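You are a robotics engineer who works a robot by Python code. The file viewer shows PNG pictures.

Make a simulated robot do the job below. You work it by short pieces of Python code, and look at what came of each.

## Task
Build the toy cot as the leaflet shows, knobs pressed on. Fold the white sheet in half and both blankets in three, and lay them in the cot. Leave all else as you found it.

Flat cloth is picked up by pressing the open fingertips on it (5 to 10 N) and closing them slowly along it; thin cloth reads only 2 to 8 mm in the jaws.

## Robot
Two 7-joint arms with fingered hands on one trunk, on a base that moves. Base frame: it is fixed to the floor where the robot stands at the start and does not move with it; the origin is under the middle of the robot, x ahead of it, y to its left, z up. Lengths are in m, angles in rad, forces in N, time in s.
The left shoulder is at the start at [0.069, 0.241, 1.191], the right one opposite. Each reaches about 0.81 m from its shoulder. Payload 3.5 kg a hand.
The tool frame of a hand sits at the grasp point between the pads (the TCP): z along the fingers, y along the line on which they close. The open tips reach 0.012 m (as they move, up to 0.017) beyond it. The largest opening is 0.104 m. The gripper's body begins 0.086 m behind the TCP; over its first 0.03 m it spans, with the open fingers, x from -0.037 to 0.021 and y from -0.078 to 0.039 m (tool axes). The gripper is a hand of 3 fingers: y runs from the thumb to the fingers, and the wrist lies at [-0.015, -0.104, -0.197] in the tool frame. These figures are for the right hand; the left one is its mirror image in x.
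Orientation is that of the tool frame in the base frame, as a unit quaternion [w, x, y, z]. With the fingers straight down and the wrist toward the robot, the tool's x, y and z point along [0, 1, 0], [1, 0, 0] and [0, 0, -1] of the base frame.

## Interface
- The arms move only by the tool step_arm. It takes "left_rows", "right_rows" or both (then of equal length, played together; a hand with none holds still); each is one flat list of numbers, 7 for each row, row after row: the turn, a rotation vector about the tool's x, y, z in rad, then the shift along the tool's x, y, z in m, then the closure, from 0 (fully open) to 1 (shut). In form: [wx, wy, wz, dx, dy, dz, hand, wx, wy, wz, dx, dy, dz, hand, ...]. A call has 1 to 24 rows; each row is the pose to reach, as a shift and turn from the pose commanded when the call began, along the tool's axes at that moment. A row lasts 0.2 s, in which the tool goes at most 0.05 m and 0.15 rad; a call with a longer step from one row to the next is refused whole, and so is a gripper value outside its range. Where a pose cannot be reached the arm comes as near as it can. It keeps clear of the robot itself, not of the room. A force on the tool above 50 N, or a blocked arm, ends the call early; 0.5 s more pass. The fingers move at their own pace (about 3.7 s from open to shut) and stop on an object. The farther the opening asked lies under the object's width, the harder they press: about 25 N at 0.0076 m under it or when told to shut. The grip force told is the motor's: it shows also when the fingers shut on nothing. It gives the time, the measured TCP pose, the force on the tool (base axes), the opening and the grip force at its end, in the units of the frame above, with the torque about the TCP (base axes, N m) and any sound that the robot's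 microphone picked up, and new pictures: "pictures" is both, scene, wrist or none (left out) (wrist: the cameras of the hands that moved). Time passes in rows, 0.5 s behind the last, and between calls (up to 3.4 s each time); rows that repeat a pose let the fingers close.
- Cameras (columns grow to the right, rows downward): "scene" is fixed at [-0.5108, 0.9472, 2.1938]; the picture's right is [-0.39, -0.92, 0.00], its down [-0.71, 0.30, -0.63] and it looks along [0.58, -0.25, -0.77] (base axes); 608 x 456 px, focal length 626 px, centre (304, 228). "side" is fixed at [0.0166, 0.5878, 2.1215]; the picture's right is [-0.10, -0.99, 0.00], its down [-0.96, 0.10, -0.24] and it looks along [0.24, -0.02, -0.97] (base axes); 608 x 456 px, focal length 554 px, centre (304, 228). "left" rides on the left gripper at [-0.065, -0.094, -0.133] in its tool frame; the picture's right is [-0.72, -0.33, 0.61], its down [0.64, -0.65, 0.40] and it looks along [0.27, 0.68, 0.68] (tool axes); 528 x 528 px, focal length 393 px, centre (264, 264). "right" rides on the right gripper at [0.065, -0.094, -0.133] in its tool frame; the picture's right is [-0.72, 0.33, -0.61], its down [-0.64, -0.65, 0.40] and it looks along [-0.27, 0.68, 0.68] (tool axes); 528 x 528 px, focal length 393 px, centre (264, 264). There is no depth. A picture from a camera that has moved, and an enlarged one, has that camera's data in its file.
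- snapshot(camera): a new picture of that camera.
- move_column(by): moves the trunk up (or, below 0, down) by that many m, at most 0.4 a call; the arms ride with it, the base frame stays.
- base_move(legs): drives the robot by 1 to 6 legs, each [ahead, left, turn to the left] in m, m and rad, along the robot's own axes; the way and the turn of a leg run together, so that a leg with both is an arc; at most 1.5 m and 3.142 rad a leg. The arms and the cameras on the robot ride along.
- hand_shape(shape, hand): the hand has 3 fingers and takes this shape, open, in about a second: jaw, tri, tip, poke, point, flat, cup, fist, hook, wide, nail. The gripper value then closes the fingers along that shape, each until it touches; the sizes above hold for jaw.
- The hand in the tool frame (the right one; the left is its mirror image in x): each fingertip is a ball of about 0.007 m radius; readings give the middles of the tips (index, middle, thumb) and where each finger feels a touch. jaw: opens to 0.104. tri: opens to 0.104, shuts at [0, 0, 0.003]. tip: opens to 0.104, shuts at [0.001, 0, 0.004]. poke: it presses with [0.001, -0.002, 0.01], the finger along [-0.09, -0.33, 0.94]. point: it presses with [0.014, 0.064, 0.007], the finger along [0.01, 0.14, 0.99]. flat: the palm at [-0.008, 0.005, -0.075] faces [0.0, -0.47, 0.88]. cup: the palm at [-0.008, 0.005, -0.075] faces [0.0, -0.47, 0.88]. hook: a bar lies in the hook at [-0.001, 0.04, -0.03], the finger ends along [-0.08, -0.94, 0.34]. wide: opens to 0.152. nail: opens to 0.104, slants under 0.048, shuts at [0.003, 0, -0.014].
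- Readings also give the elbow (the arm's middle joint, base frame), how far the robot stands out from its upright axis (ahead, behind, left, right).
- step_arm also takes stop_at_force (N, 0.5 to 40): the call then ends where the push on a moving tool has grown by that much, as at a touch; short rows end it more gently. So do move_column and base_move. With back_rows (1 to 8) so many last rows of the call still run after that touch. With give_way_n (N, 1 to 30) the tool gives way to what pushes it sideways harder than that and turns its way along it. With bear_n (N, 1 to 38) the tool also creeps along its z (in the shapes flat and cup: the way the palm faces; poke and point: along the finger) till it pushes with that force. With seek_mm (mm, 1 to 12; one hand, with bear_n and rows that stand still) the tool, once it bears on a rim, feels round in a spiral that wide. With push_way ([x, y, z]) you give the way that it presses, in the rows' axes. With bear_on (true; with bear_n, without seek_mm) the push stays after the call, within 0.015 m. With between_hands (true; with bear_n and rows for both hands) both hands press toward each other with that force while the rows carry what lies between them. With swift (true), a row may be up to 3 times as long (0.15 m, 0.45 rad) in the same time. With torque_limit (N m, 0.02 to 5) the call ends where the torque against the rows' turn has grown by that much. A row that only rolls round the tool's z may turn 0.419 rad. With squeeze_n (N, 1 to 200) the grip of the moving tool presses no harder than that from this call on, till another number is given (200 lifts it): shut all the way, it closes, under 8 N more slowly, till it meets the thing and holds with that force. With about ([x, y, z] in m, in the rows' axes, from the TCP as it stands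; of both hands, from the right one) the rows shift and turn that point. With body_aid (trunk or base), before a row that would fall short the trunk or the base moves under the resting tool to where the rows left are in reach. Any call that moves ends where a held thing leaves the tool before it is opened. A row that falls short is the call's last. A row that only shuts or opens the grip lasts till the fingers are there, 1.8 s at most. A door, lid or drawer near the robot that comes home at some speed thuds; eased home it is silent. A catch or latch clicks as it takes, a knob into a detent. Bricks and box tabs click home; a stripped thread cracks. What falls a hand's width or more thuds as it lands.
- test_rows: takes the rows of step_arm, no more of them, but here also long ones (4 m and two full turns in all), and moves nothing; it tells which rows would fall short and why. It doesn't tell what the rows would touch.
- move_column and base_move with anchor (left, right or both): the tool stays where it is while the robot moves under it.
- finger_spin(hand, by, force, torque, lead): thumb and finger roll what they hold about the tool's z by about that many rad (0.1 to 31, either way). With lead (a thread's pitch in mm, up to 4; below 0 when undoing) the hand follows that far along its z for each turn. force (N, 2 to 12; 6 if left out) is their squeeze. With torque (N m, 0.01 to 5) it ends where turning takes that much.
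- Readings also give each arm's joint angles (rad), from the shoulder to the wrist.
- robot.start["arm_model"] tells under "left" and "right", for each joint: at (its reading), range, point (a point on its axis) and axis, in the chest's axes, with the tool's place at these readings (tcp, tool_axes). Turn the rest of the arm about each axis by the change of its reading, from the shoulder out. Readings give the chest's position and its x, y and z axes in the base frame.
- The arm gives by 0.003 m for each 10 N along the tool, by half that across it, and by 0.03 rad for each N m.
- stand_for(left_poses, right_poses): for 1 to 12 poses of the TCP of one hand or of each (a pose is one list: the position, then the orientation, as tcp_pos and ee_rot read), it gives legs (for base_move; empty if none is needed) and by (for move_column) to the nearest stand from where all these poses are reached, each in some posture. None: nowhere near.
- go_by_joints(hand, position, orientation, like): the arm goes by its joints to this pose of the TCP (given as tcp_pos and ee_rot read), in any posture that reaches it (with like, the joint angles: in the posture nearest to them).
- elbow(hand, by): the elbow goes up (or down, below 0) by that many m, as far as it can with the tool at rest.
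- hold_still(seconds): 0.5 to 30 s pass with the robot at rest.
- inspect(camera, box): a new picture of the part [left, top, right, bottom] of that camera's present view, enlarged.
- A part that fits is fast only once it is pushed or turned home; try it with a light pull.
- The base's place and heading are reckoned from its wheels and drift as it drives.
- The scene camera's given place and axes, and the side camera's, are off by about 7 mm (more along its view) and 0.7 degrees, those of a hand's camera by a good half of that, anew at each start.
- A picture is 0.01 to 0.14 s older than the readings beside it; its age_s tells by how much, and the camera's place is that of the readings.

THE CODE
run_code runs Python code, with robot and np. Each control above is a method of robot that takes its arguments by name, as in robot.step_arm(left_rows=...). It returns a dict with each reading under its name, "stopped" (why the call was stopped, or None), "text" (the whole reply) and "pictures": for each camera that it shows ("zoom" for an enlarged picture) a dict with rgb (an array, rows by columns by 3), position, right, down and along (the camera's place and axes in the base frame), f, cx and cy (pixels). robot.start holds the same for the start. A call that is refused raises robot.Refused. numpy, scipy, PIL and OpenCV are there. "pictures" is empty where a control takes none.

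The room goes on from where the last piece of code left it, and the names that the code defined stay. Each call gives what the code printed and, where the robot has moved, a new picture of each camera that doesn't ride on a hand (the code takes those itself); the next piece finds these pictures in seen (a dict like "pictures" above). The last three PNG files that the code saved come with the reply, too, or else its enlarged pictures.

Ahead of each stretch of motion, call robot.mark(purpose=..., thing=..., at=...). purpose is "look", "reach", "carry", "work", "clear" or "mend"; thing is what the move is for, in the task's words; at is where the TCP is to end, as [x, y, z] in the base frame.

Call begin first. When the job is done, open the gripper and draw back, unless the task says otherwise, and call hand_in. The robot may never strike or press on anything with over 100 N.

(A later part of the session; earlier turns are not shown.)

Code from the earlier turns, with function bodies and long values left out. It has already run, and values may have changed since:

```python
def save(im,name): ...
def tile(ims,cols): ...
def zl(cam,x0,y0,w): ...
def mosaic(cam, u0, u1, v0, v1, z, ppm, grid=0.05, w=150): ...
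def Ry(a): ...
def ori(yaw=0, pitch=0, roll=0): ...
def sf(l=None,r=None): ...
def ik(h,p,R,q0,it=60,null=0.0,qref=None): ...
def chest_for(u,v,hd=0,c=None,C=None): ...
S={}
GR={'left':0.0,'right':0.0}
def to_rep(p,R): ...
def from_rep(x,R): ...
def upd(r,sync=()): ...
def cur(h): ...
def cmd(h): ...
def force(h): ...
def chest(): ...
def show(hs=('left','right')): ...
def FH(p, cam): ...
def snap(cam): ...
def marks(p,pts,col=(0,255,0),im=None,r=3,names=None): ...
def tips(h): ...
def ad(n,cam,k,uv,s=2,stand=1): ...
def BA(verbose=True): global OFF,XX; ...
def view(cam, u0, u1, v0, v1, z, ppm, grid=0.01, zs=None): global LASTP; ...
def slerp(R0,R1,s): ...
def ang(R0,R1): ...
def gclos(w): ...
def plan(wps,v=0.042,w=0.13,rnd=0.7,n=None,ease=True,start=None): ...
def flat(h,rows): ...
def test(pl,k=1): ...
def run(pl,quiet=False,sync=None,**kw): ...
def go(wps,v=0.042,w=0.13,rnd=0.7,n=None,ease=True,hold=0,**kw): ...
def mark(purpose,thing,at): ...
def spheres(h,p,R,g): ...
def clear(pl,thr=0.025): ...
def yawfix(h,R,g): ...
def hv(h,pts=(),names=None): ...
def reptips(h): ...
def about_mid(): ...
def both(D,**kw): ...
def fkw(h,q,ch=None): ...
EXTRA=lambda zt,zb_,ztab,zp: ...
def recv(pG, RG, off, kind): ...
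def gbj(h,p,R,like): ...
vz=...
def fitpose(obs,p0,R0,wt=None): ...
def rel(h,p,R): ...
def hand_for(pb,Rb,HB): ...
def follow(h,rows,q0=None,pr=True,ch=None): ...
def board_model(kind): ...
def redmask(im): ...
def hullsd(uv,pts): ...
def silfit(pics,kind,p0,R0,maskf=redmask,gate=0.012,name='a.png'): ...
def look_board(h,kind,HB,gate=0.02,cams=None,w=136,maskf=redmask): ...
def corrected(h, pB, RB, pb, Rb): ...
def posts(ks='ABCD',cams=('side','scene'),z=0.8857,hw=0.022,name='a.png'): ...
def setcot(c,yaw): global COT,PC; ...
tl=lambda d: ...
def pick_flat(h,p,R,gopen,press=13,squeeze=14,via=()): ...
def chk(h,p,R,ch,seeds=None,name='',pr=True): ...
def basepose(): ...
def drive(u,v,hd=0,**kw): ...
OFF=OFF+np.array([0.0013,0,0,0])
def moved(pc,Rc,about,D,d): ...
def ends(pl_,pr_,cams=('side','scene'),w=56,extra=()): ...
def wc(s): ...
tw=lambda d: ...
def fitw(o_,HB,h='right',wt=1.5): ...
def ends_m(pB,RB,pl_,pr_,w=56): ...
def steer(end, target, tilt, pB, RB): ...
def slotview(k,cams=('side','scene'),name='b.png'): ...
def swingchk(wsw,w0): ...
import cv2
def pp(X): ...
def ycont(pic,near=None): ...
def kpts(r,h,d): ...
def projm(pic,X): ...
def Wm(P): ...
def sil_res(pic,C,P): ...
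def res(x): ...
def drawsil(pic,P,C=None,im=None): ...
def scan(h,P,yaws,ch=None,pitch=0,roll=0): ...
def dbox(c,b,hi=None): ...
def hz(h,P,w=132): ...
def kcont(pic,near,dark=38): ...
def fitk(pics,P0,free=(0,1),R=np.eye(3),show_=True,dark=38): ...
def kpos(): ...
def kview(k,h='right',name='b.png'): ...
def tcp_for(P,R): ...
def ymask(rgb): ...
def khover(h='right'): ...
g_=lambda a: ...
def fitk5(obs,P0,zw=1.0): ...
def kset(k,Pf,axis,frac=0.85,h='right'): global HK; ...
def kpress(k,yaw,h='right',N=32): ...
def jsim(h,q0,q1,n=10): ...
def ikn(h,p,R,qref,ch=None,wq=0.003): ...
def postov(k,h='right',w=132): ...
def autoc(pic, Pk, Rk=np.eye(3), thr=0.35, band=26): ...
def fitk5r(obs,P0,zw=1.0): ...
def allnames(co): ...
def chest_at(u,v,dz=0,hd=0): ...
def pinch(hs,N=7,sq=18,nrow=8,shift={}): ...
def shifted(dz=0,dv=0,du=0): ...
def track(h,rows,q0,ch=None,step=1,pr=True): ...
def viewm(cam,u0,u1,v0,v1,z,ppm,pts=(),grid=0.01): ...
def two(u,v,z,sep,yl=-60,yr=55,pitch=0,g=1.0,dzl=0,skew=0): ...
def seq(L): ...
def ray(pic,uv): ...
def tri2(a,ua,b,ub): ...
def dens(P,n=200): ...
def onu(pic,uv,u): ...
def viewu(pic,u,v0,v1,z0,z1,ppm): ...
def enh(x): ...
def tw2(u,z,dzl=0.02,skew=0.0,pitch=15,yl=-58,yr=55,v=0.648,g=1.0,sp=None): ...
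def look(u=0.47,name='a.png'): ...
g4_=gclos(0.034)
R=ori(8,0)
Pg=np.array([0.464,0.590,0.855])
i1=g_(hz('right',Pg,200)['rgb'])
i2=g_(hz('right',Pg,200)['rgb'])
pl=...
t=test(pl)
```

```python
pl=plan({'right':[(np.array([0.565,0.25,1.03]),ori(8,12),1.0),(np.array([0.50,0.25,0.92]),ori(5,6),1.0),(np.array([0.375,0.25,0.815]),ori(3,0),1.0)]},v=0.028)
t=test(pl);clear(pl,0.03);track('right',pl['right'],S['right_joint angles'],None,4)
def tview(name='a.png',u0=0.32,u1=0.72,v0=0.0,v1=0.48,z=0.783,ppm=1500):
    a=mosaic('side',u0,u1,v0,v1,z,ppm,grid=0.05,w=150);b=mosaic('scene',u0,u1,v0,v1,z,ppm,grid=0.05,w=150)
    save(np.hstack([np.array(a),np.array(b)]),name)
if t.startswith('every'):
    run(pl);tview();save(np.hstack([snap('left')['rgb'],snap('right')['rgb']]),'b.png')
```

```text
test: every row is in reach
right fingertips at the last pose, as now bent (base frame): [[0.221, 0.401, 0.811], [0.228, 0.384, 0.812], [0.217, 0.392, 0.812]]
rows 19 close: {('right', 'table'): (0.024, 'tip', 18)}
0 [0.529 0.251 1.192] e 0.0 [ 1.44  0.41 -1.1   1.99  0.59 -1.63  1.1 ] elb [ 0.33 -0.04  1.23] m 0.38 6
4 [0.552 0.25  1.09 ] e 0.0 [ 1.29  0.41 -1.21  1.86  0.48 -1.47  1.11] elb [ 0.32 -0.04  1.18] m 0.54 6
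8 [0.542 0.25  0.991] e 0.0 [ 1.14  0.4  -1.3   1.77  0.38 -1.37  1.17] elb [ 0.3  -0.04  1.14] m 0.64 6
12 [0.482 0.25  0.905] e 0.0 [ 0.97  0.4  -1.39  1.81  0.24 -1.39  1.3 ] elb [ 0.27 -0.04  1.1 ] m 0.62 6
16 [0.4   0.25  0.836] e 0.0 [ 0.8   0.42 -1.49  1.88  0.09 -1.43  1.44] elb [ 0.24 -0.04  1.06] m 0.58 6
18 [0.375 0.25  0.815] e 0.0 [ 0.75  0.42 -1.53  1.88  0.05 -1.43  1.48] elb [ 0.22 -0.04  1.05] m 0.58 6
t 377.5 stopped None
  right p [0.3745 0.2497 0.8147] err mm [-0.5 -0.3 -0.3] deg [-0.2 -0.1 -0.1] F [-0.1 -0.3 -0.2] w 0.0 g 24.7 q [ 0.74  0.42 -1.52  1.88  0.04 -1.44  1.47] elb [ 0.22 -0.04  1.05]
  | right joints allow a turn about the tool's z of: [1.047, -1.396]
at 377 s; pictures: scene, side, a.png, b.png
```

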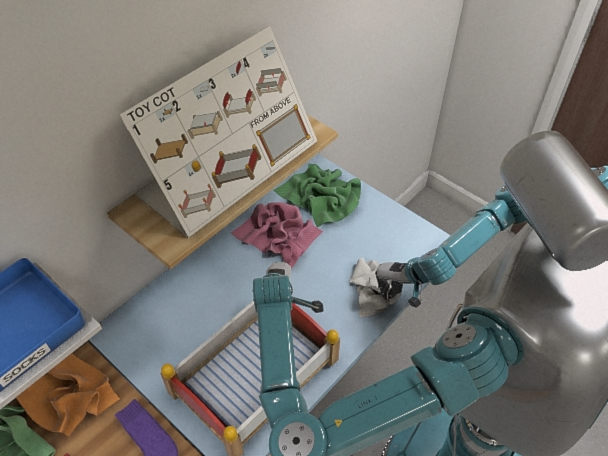

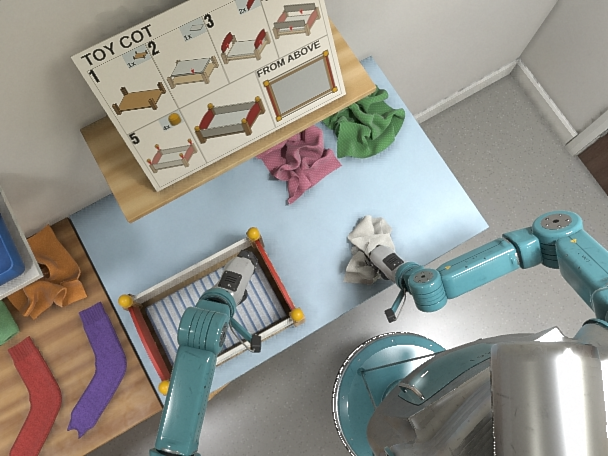

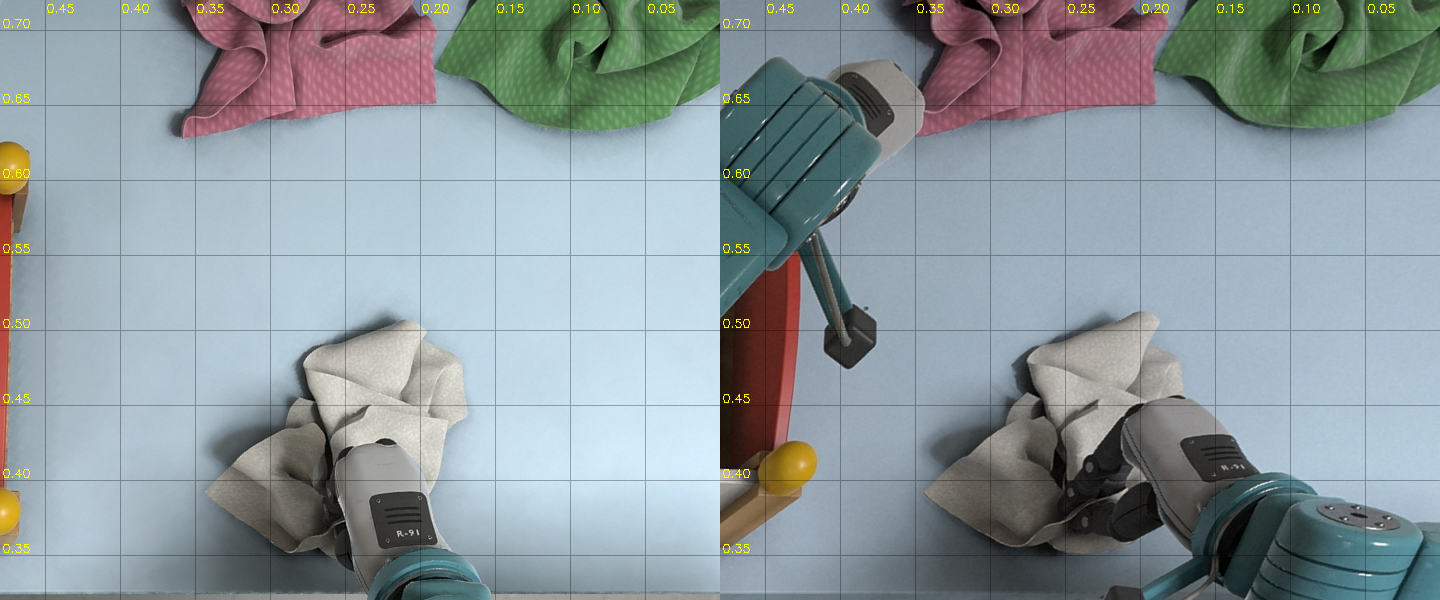

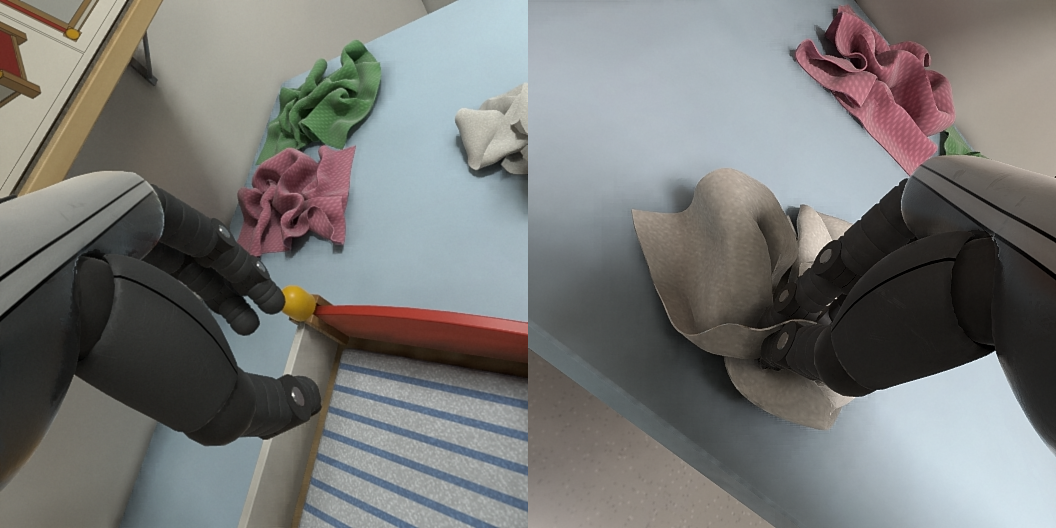

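```python
p,R=cmd('right')[:2]
g36=gclos(0.036)
go({'right':[(p+[0.003,0,0.004],R,g36)]},n=1,quiet=True)
pl=plan({'right':[(p+[0.003,0,0.07],R,g36),(np.array([0.41,0.14,0.93]),ori(20,2.5),g36),(np.array([0.43,0.06,0.93]),ori(30,2.5),g36)],
         'left':[(np.array([0.46,0.52,1.02]),ori(-50,3),g36),(np.array([0.42,0.42,0.96]),ori(-68,2.5),g36),(np.array([0.395,0.345,0.875]),ori(-80,2.5),g36)]},v=0.035)
t=test(pl);clear(pl,0.03);track('left',pl['left'],S['left_joint angles'],None,4)
if t.startswith('every'):
    run(pl);tview()
    a=view('left',0.34,0.46,0.26,0.38,0.783,4500,0.01);b=view('side',0.34,0.46,0.26,0.38,0.783,4500,0.01)
    save(tile([a,b],2),'b.png');save(snap('left')['rgb'],'c.png')
```

```text
test: every row is in reach
left fingertips at the last pose, as now bent (base frame): [[0.211, 0.466, 0.872], [0.225, 0.475, 0.872], [0.188, 0.51, 0.871]]
right fingertips at the last pose, as now bent (base frame): [[0.361, 0.268, 0.927], [0.375, 0.258, 0.927], [0.337, 0.223, 0.926]]
rows 11 close: {}
0 [0.466 0.538 1.029] e 0.0 [ 0.98  1.14 -0.94  1.98  1.38 -0.98 -0.08] elb [0.17 0.8  1.2 ] m 0.53 4
4 [0.437 0.463 0.986] e 0.0 [ 0.94  0.99 -1.03  2.    1.32 -0.97 -0.18] elb [0.2  0.77 1.16] m 0.51 4
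8 [0.404 0.371 0.904] e 0.0 [ 0.87  0.72 -1.18  1.88  1.21 -0.92 -0.36] elb [0.23 0.71 1.11] m 0.64 4
10 [0.395 0.345 0.875] e 0.0 [ 0.85  0.64 -1.23  1.79  1.2  -0.89 -0.43] elb [0.24 0.69 1.1 ] m 0.72 4
t 382.0 stopped None
  right p [0.4297 0.0604 0.9298] err mm [-0.3  0.4 -0.2] deg [-0.   0.1 -0.2] F [-0.9  0.3 -0.3] w 0.0367 g 0.1 q [ 1.02  1.17 -1.4   2.11  0.75 -0.76  0.65] elb [ 0.16 -0.21  1.19]
  left p [0.395  0.345  0.8747] err mm [-0.  -0.  -0.3] deg [-0.2 -0.2  0.2] F [-0.8 -0.4 -0.6] w 0.0346 g 0.0 q [ 0.83  0.64 -1.21  1.8   1.19 -0.9  -0.44] elb [0.23 0.69 1.09]
  | left joints allow a turn about the tool's z of: [2.967, -2.269]
  | right joints allow a turn about the tool's z of: [2.269, -3.491]
at 382 s; pictures: scene, side, a.png, b.png, c.png
```

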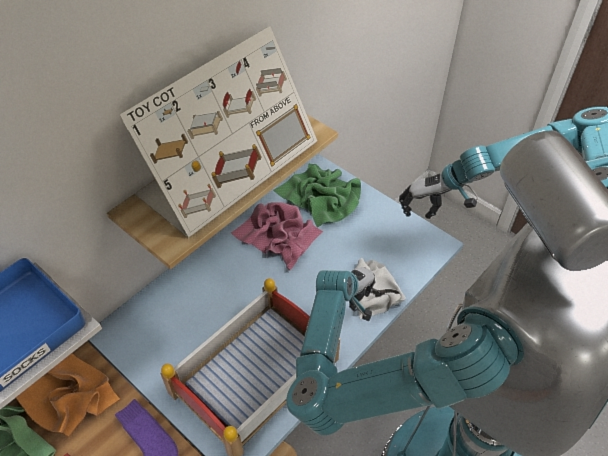

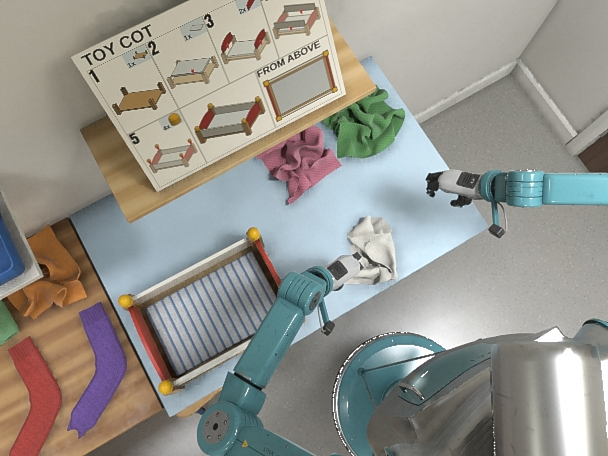

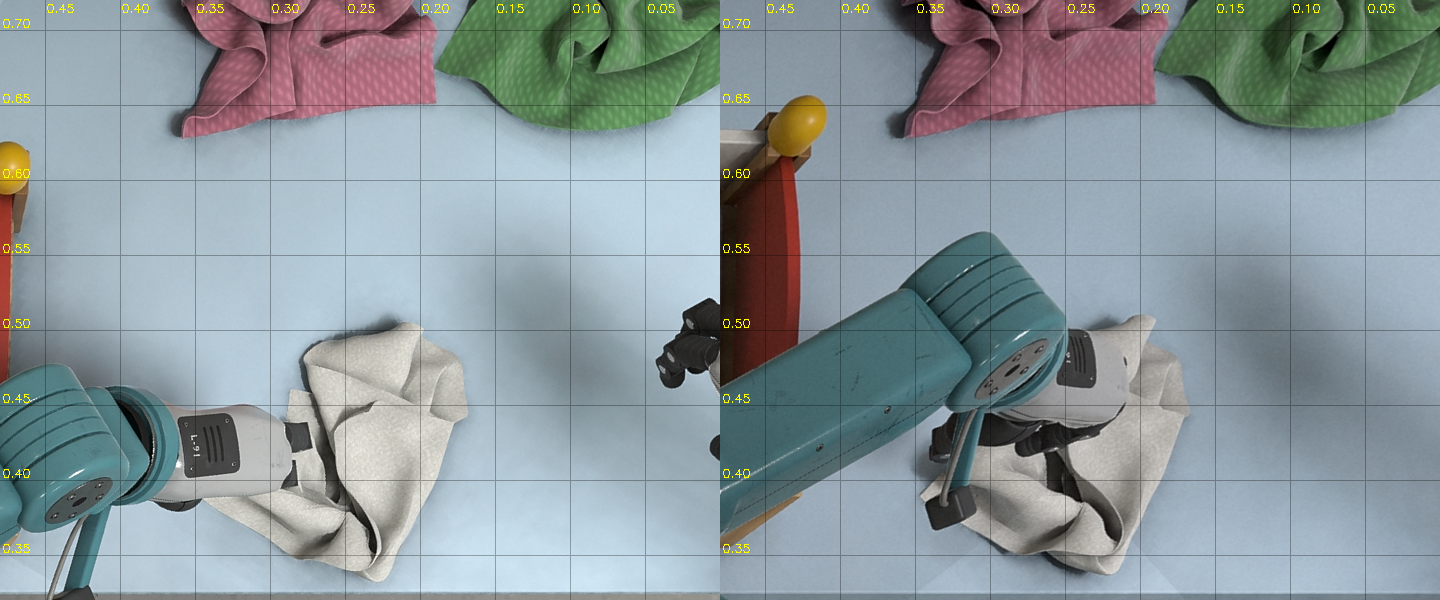

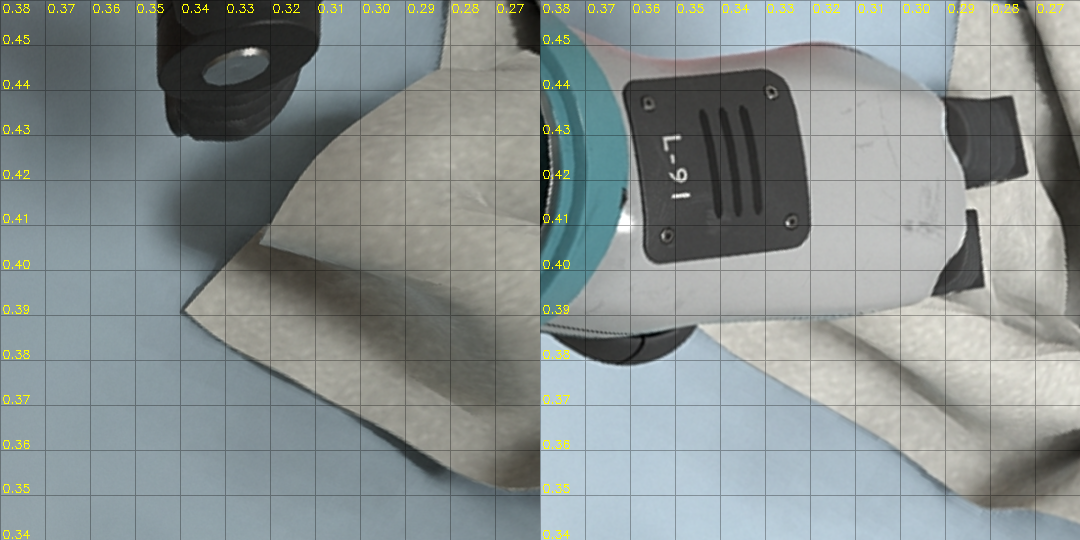

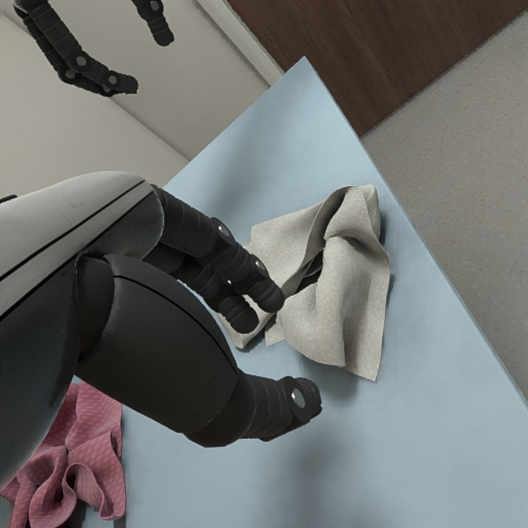

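```python
Pc=np.array([0.425,0.245,0.795])
a=vz('side',Pc,100)['rgb'];b=hz('right',Pc,230)['rgb'];c=hz('left',Pc+[0,0.02,0],230)['rgb']
save(cv2.resize(a,None,fx=1.6,fy=1.6,interpolation=cv2.INTER_CUBIC),'a.png');save(cv2.resize(np.hstack([c,b]),None,fx=1.4,fy=1.4,interpolation=cv2.INTER_CUBIC),'b.png')
a=view('left',0.30,0.38,-0.08,0.0,0.781,5000,0.01);b=view('side',0.30,0.38,-0.08,0.0,0.781,5000,0.01)
c=view('right',0.61,0.69,0.16,0.24,0.783,5000,0.01);d=view('side',0.61,0.69,0.16,0.24,0.783,5000,0.01)
save(tile([a,b,c,d],4),'c.png')
```

```text
at 382 s; pictures: a.png, b.png, c.png
```

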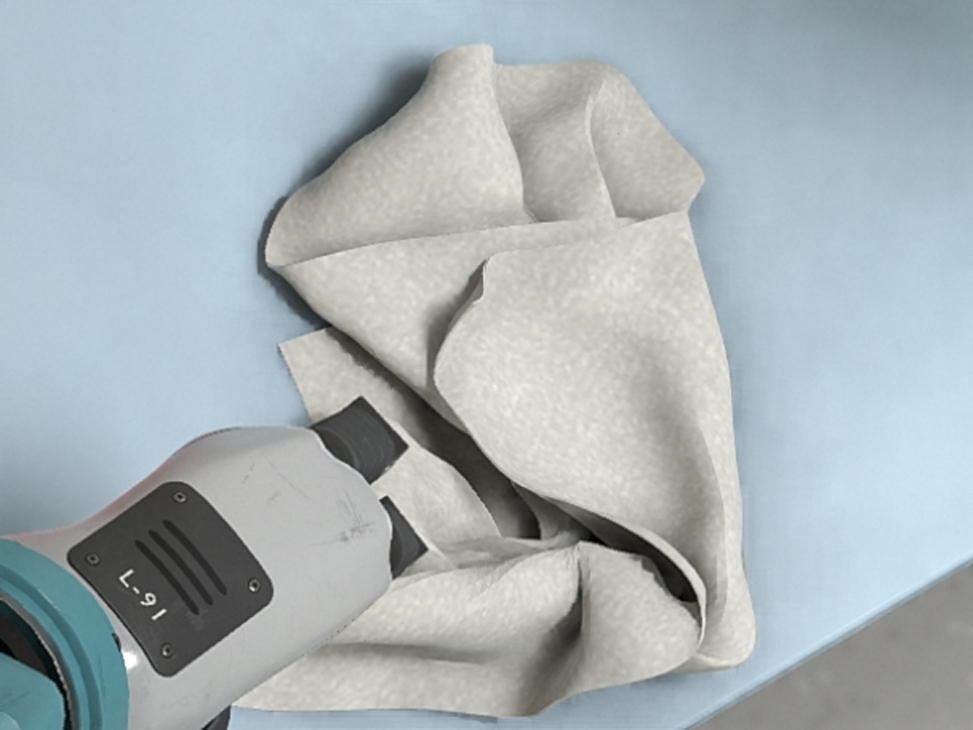

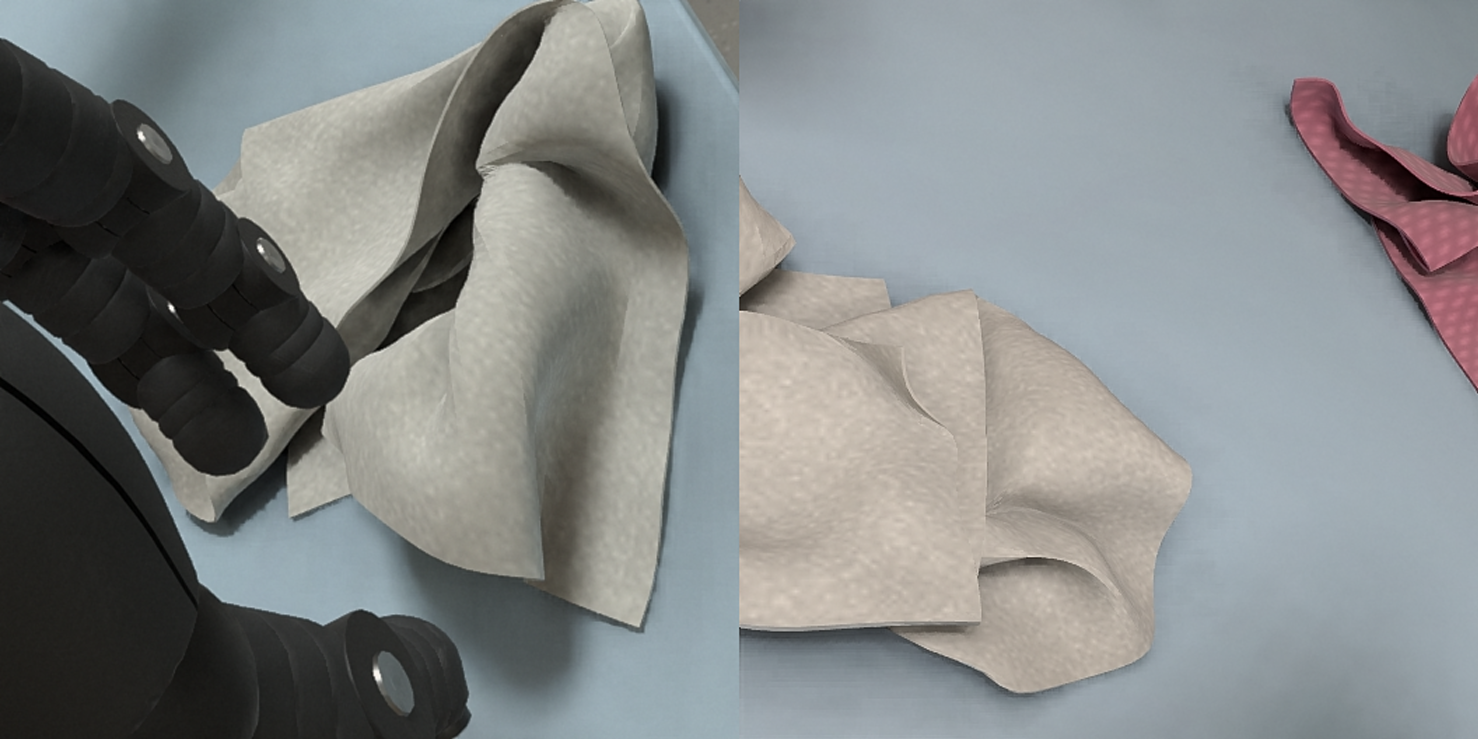

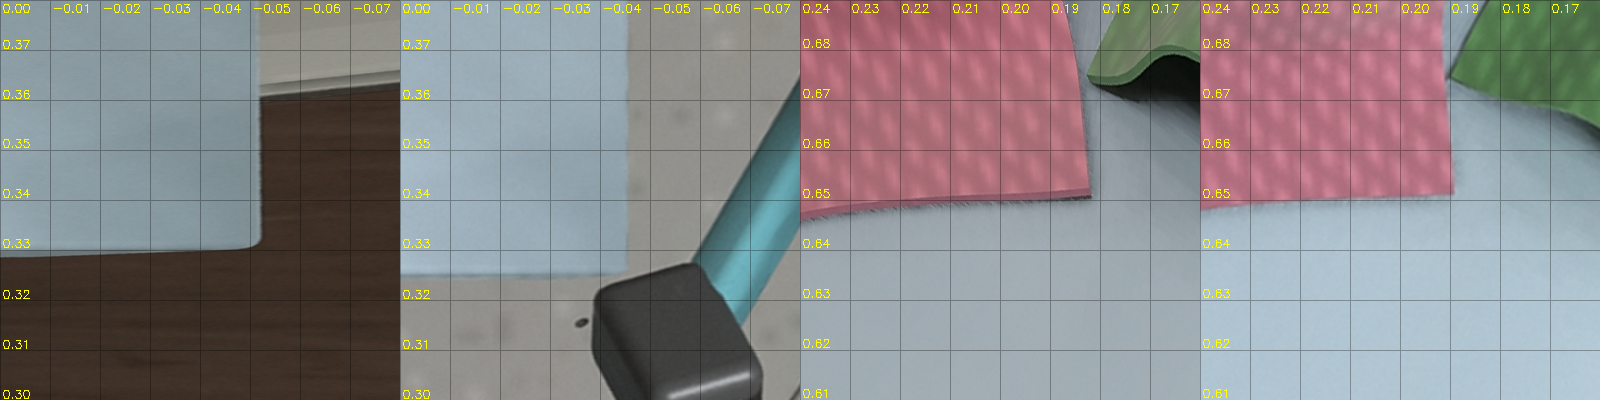

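```python
OFF[:2]+=np.array([0.003,-0.007]);upd(S,('left','right'))
PH=np.array([0.44,0.238,0.805])
a=vz('side',PH,44);b=hz('right',PH,110);c=vz('scene',PH,44)
def ce(x):
    x=x.astype(float);m=np.median(x,axis=(0,1));return np.clip((x-m)*2.0+150,0,255).astype(np.uint8)
save(ce(a['rgb']),'a.png');save(ce(b['rgb']),'b.png');save(ce(c['rgb']),'c.png')
```

```text
at 382 s; pictures: a.png, b.png, c.png
```

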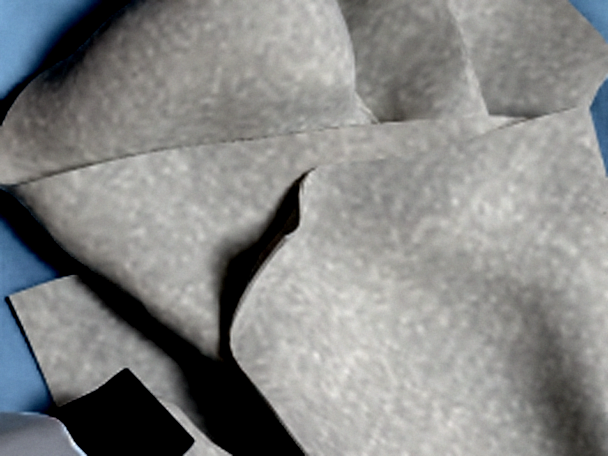

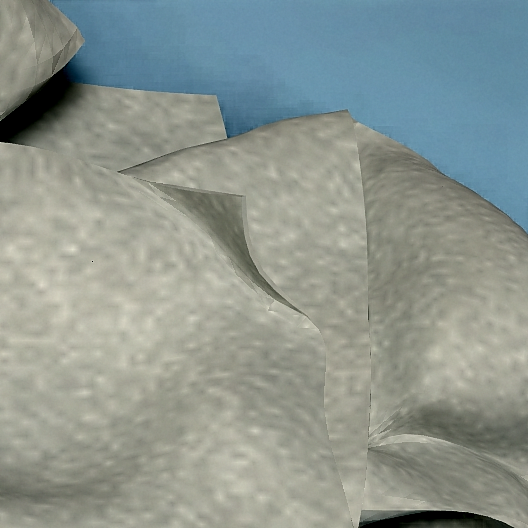

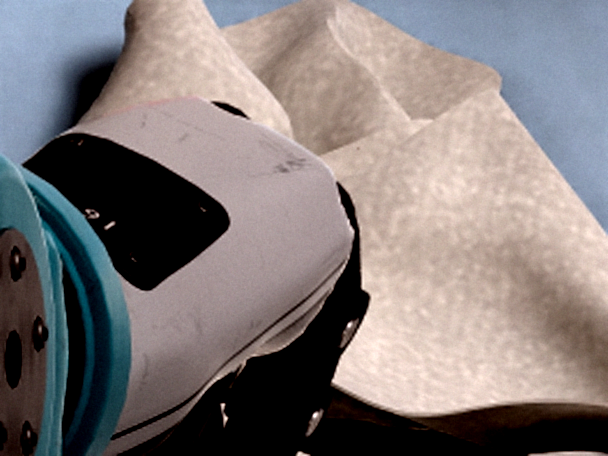

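```python
for n_,x,y in [('tip',(293,232),(245,196)),('base far',(312,169),(320,330)),('base near',(232,340),(122,172)),('low L',(18,186),(348,112)),('F',(8,298),(217,96))]:
    print(n_,tri2(a,x,b,y))
ed=dens([(358,140),(366,220),(370,320),(368,440)])
for x in [(160,150),(280,134),(380,122)]:
    print(x,min((tri2(a,x,b,y) for y in ed),key=lambda q:q[1]))
l_=hz('left',np.array([0.395,0.32,0.79]),130);save(ce(l_['rgb']),'a.png')
save(viewm('left',0.34,0.46,0.26,0.38,0.783,4500,[]),'b.png')
```

```text
tip (array([0.4396, 0.2433, 0.8146]), np.float64(0.002344909622414088))
base far (array([0.4502, 0.2305, 0.7974]), np.float64(0.00204208884493089))
base near (array([0.4312, 0.2593, 0.7991]), np.float64(0.0008341259090353526))
low L (array([0.4753, 0.2762, 0.7914]), np.float64(0.0014192839797186425))
F (array([0.4601, 0.2867, 0.7819]), np.float64(0.0013050663226375748))
(160, 150) (array([0.4716, 0.2464, 0.7725]), np.float64(5.321241931766107e-06))
(280, 134) (array([0.4634, 0.2254, 0.77  ]), np.float64(0.0003242078481643336))
(380, 122) (array([0.4525, 0.2138, 0.7913]), np.float64(0.0016003681474418719))
at 382 s; pictures: a.png, b.png
```

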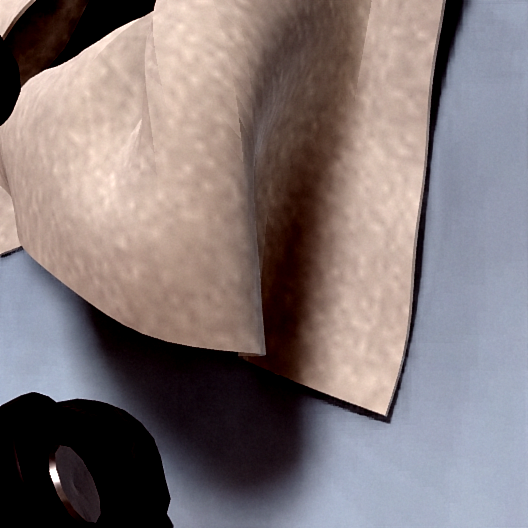

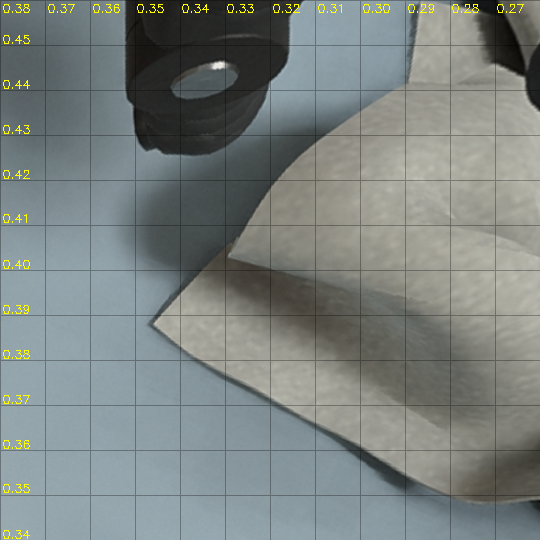

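```python
Rr=ori(36,0);Rl=ori(-88,2.5)
Pr=np.array([0.436,0.2412,0.803]);Pl=np.array([0.389,0.3155,0.797])
pl=plan({'right':[(np.array([0.43,0.19,0.90]),ori(34,1),g36),(Pr+[0,0,0.035],Rr,g36),(Pr,Rr,g36)],
         'left':[(np.array([0.392,0.33,0.86]),ori(-85,2.5),g36),(Pl+[0,0,0.035],Rl,g36),(Pl,Rl,g36)]},v=0.03)
t=test(pl);clear(pl,0.03)
```

```text
test: every row is in reach
left fingertips at the last pose, as now bent (base frame): [[0.22, 0.43, 0.794], [0.235, 0.437, 0.794], [0.203, 0.478, 0.793]]
right fingertips at the last pose, as now bent (base frame): [[0.295, 0.431, 0.799], [0.31, 0.423, 0.799], [0.275, 0.384, 0.8]]
rows 10 close: {('right', 'table'): (0.012, 'tip', 9), ('left', 'table'): (0.0059, 'tip', 9), 'hands': (0.0227, 'palm', 'palm', 9)}
at 382 s; pictures: scene, side
```

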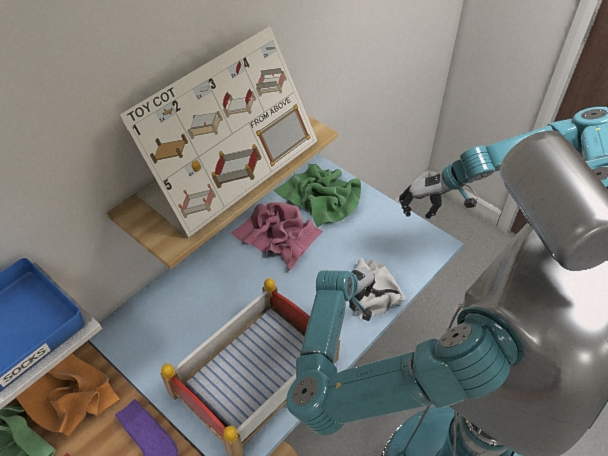

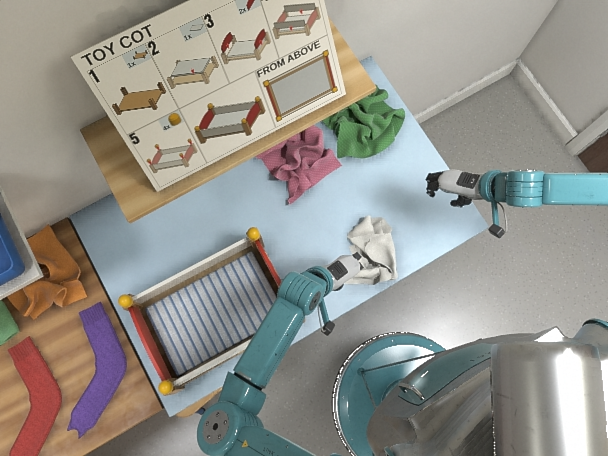

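```python
mark('mend','white sheet',Pl)
run(pl)
save(np.hstack([g_(hz('left',Pl,220)['rgb']),g_(hz('right',Pr,220)['rgb'])]),'a.png')
```

```text
t 384.5 stopped None
  right p [0.4351 0.2415 0.8027] err mm [-0.9  0.3 -0.3] deg [ 0.  -0.2  0. ] F [0.2 0.2 0.1] w 0.0367 g 0.1 q [ 0.88  0.54 -1.5   1.67  0.41 -0.81  0.8 ] elb [ 0.24 -0.07  1.09]
  left p [0.3885 0.3158 0.7974] err mm [-0.5  0.3  0.4] deg [ 0.2  0.3 -0.2] F [-0.1 -0.3 -0.9] w 0.0346 g 0.1 q [ 0.78  0.44 -1.28  1.47  1.28 -0.83 -0.77] elb [0.24 0.64 1.06]
  | left joints allow a turn about the tool's z of: [2.269, -1.92]
  | right joints allow a turn about the tool's z of: [1.222, -0.524]
at 385 s; pictures: scene, side, a.png
```

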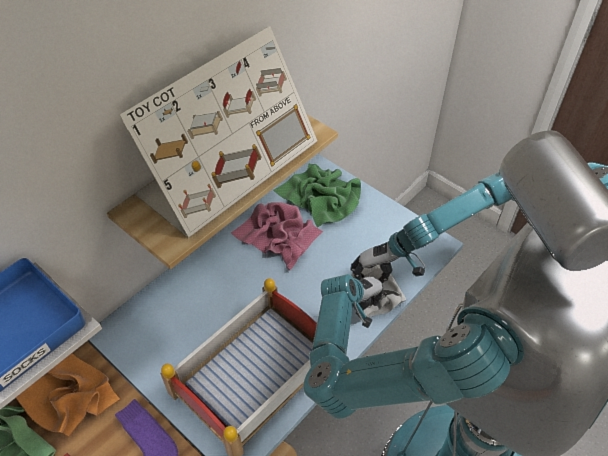

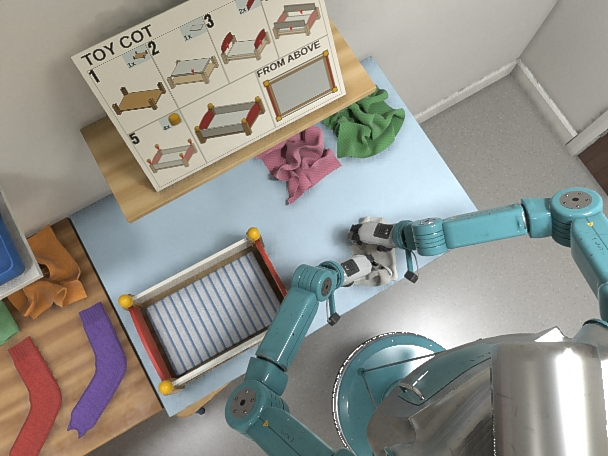

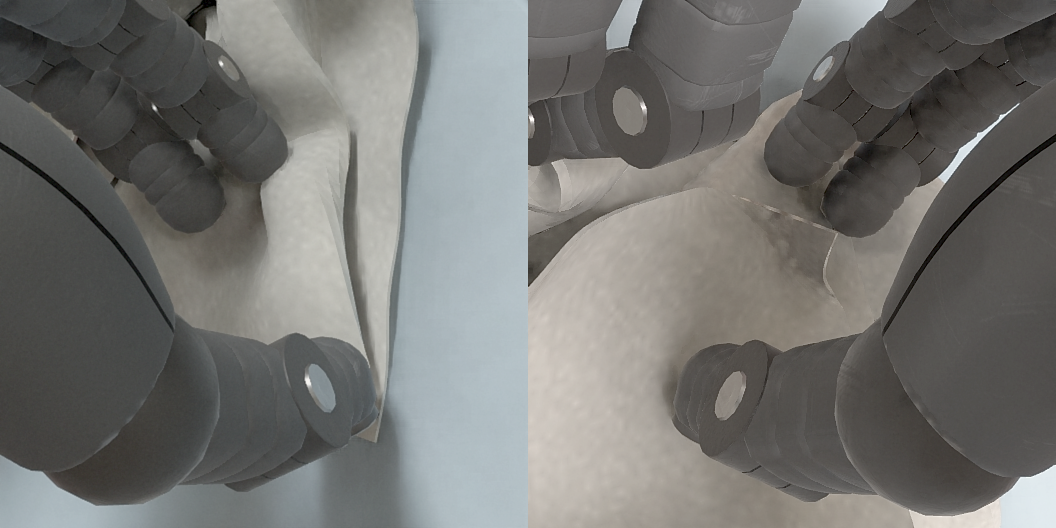

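```python
n_=8
rows={'right':[(Pr,Rr,g36+(1-g36)*min(1,(i+1)/6)) for i in range(n_)],
      'left':[(Pl+np.array([0.0,0.025,0.09])*(0.5-0.5*np.cos(np.pi*(i+1)/n_)),Rl,g36) for i in range(n_)]}
run(rows,squeeze_n=25)
print(tips('right'))
save(np.hstack([g_(snap('left')['rgb']),g_(hz('right',Pr,220)['rgb'])]),'a.png')
```

```text
t 386.8 stopped None
  right p [0.4354 0.2415 0.8033] err mm [-0.6  0.3  0.3] deg [ 0.1 -0.1  0. ] F [-0.1 -0.  -0.1] w 0.0 g 25.3 q [ 0.88  0.54 -1.5   1.67  0.41 -0.81  0.8 ] elb [ 0.24 -0.07  1.09]
  left p [0.3891 0.3408 0.8876] err mm [0.1 0.3 0.6] deg [ 0.2  0.2 -0.2] F [-0.7 -0.2 -0.9] w 0.0346 g 0.1 q [ 0.9   0.59 -1.23  1.75  1.32 -0.96 -0.59] elb [0.25 0.69 1.1 ]
  | left joints allow a turn about the tool's z of: [2.793, -2.269]
  | right joints allow a turn about the tool's z of: [1.047, -0.524]
[[0.4323 0.2465 0.8002]
 [0.4426 0.2341 0.8004]
 [0.4335 0.2386 0.8003]]
at 387 s; pictures: scene, side, a.png
```

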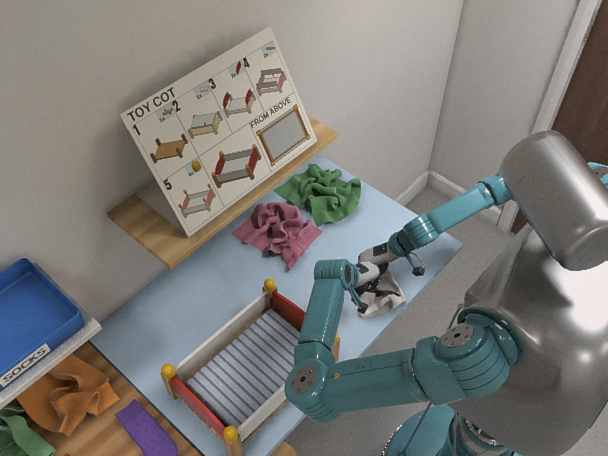

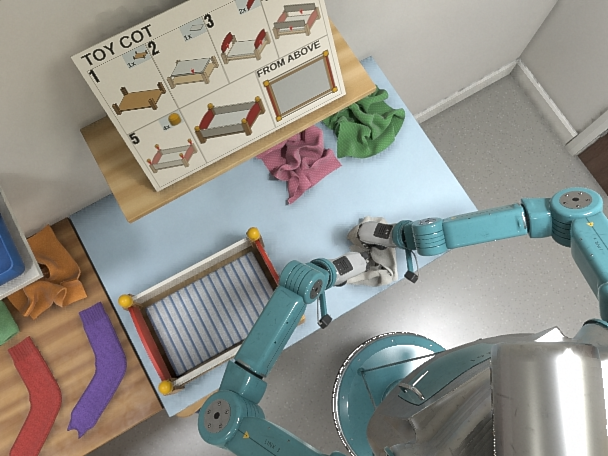

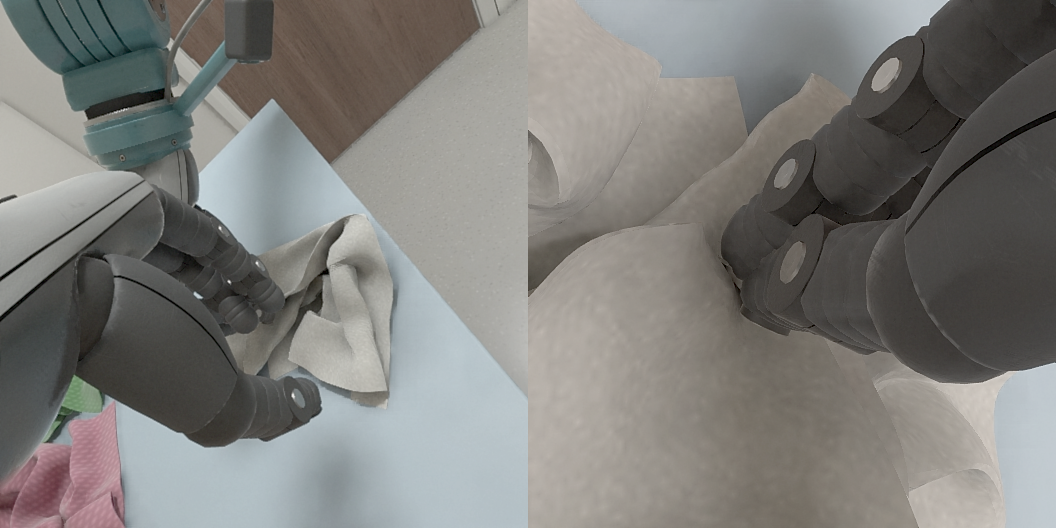

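```python
pl=plan({'right':[(np.array([0.445,0.235,0.87]),ori(36,0),1.0),(np.array([0.49,0.26,1.0]),ori(36,6),1.0),(np.array([0.55,0.31,1.12]),ori(36,14),1.0)],
         'left':[(np.array([0.39,0.39,0.94]),ori(-80,2.5),g36),(np.array([0.39,0.47,0.99]),ori(-68,2.5),g36),(np.array([0.39,0.52,1.0]),ori(-60,2.5),g36)]},v=0.025)
t=test(pl);clear(pl,0.03)
if t.startswith('every'):
    run(pl)
    save(np.hstack([g_(vz('scene',np.array([0.52,0.28,0.95]),190)['rgb']),g_(vz('side',np.array([0.52,0.28,0.95]),170)['rgb'])]),'a.png')
    save(np.hstack([snap('left')['rgb'],snap('right')['rgb']]),'b.png')
```

```text
test: every row is in reach
left fingertips at the last pose, as now bent (base frame): [[0.149, 0.622, 0.998], [0.159, 0.636, 0.998], [0.111, 0.657, 0.997]]
right fingertips at the last pose, as now bent (base frame): [[0.357, 0.52, 1.118], [0.37, 0.515, 1.117], [0.362, 0.513, 1.117]]
rows 16 close: {('right', 'table'): (0.0196, 'tip', 0)}
t 391.1 stopped None
  right p [0.5486 0.3102 1.1206] err mm [-1.4  0.2  0.6] deg [-0.1 -0.2  0.3] F [-0.8  0.6 -0.2] w 0.0 g 24.7 q [ 1.44  0.42 -1.26  1.72  0.87 -1.09  0.68] elb [ 0.32 -0.04  1.22]
  left p [0.3909 0.5196 1.0011] err mm [ 0.9 -0.4  1.1] deg [-0.1 -0.  -0. ] F [-0.2 -0.4 -0.6] w 0.0346 g 0.0 q [ 0.86  1.23 -0.97  2.16  1.45 -0.9  -0.25] elb [0.14 0.82 1.2 ]
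  | left joints allow a turn about the tool's z of: [3.142, -2.618]
  | right joints allow a turn about the tool's z of: [2.443, -1.745]
at 391 s; pictures: scene, side, a.png, b.png
```

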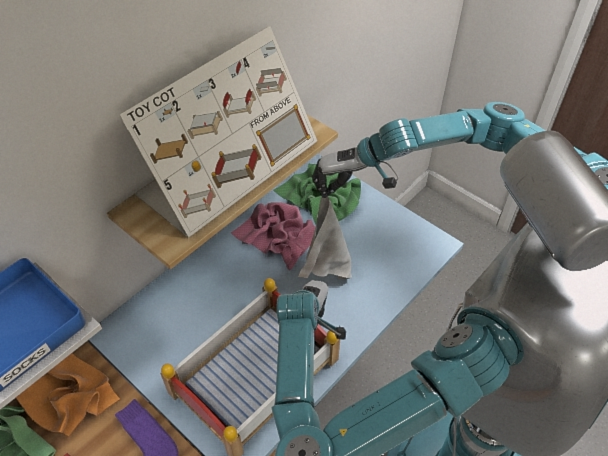

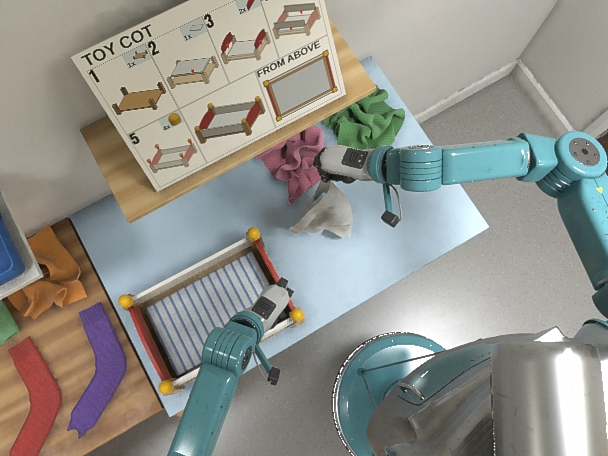

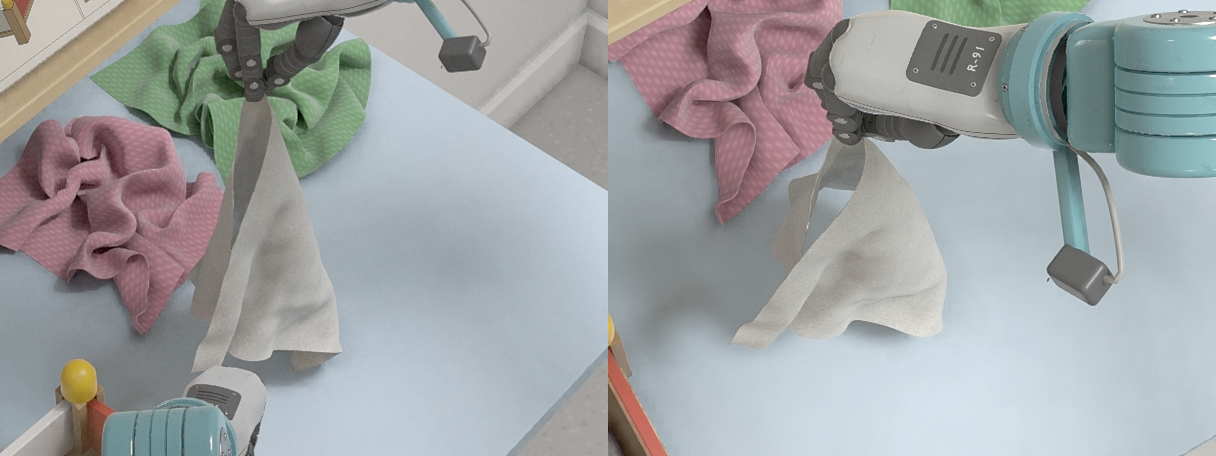

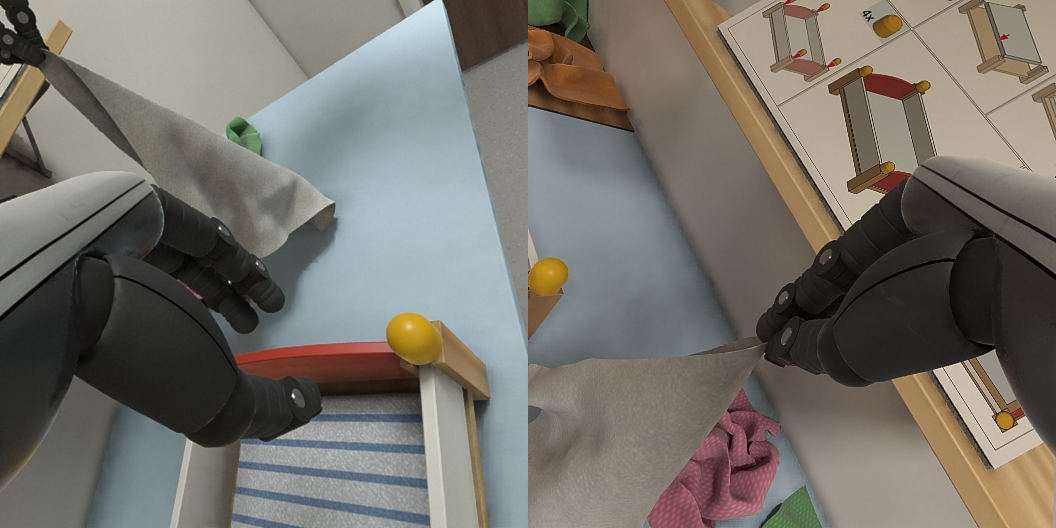

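```python
a=vz('side',np.array([0.565,0.36,0.89]),70);b=vz('scene',np.array([0.565,0.36,0.89]),70)
save(np.hstack([g_(a['rgb']),g_(b['rgb'])]),'a.png')
c=FH(zl('right',0,300,228),'right');save(g_(c['rgb']),'b.png')
```

```text
at 395 s; pictures: a.png, b.png
```

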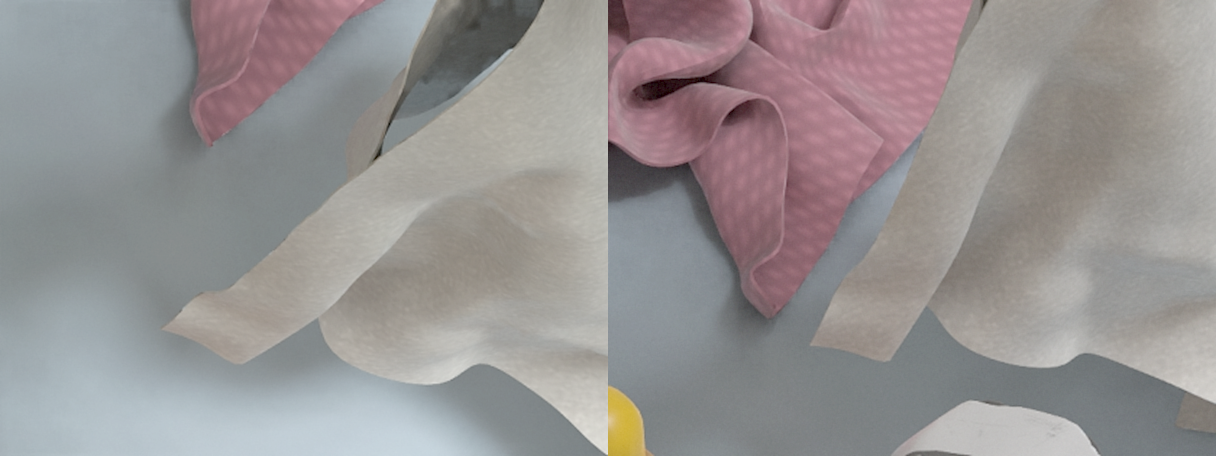

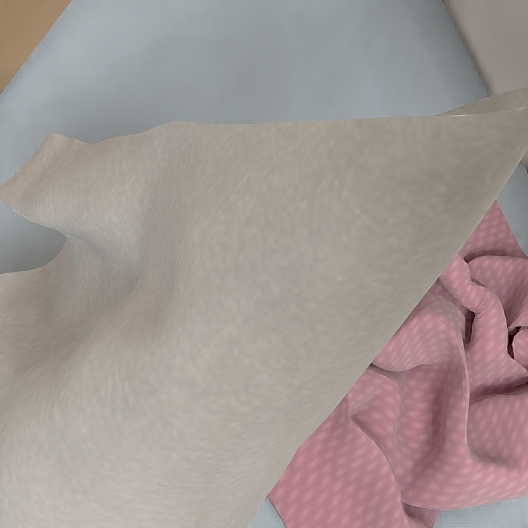

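```python
a=vz('side',np.array([0.565,0.36,0.89]),70);b=vz('scene',np.array([0.565,0.36,0.89]),70)
H_=cur('right')[0]
res_={}
for n_,x,y in [('tip',(163,328),(811-608,346)),('c2',(243,363),(890-608,361)),('notch',(205,293),(840-608,283))]:
    X,e=tri2(a,x,b,y);res_[n_]=X;print(n_,X,round(e,4),'from H',np.linalg.norm(X-H_))
print(tri2(a,(163,328),c,(55,133)))
d=vz('side',np.array([0.55,0.31,0.88]),110);e_=vz('scene',np.array([0.55,0.31,0.88]),120)
save(np.hstack([g_(d['rgb']),g_(e_['rgb'])]),'a.png')
```

```text
tip [0.5626 0.4072 0.884 ] 0.0001 from H 0.2561822929338352
c2 [0.5446 0.3929 0.8783] 0.0002 from H 0.2560921465814438
notch [0.5609 0.3953 0.9044] 0.0013 from H 0.23267939893878076
(array([0.5617, 0.4075, 0.8872]), np.float64(7.473330935078947e-05))
at 395 s; pictures: a.png
```

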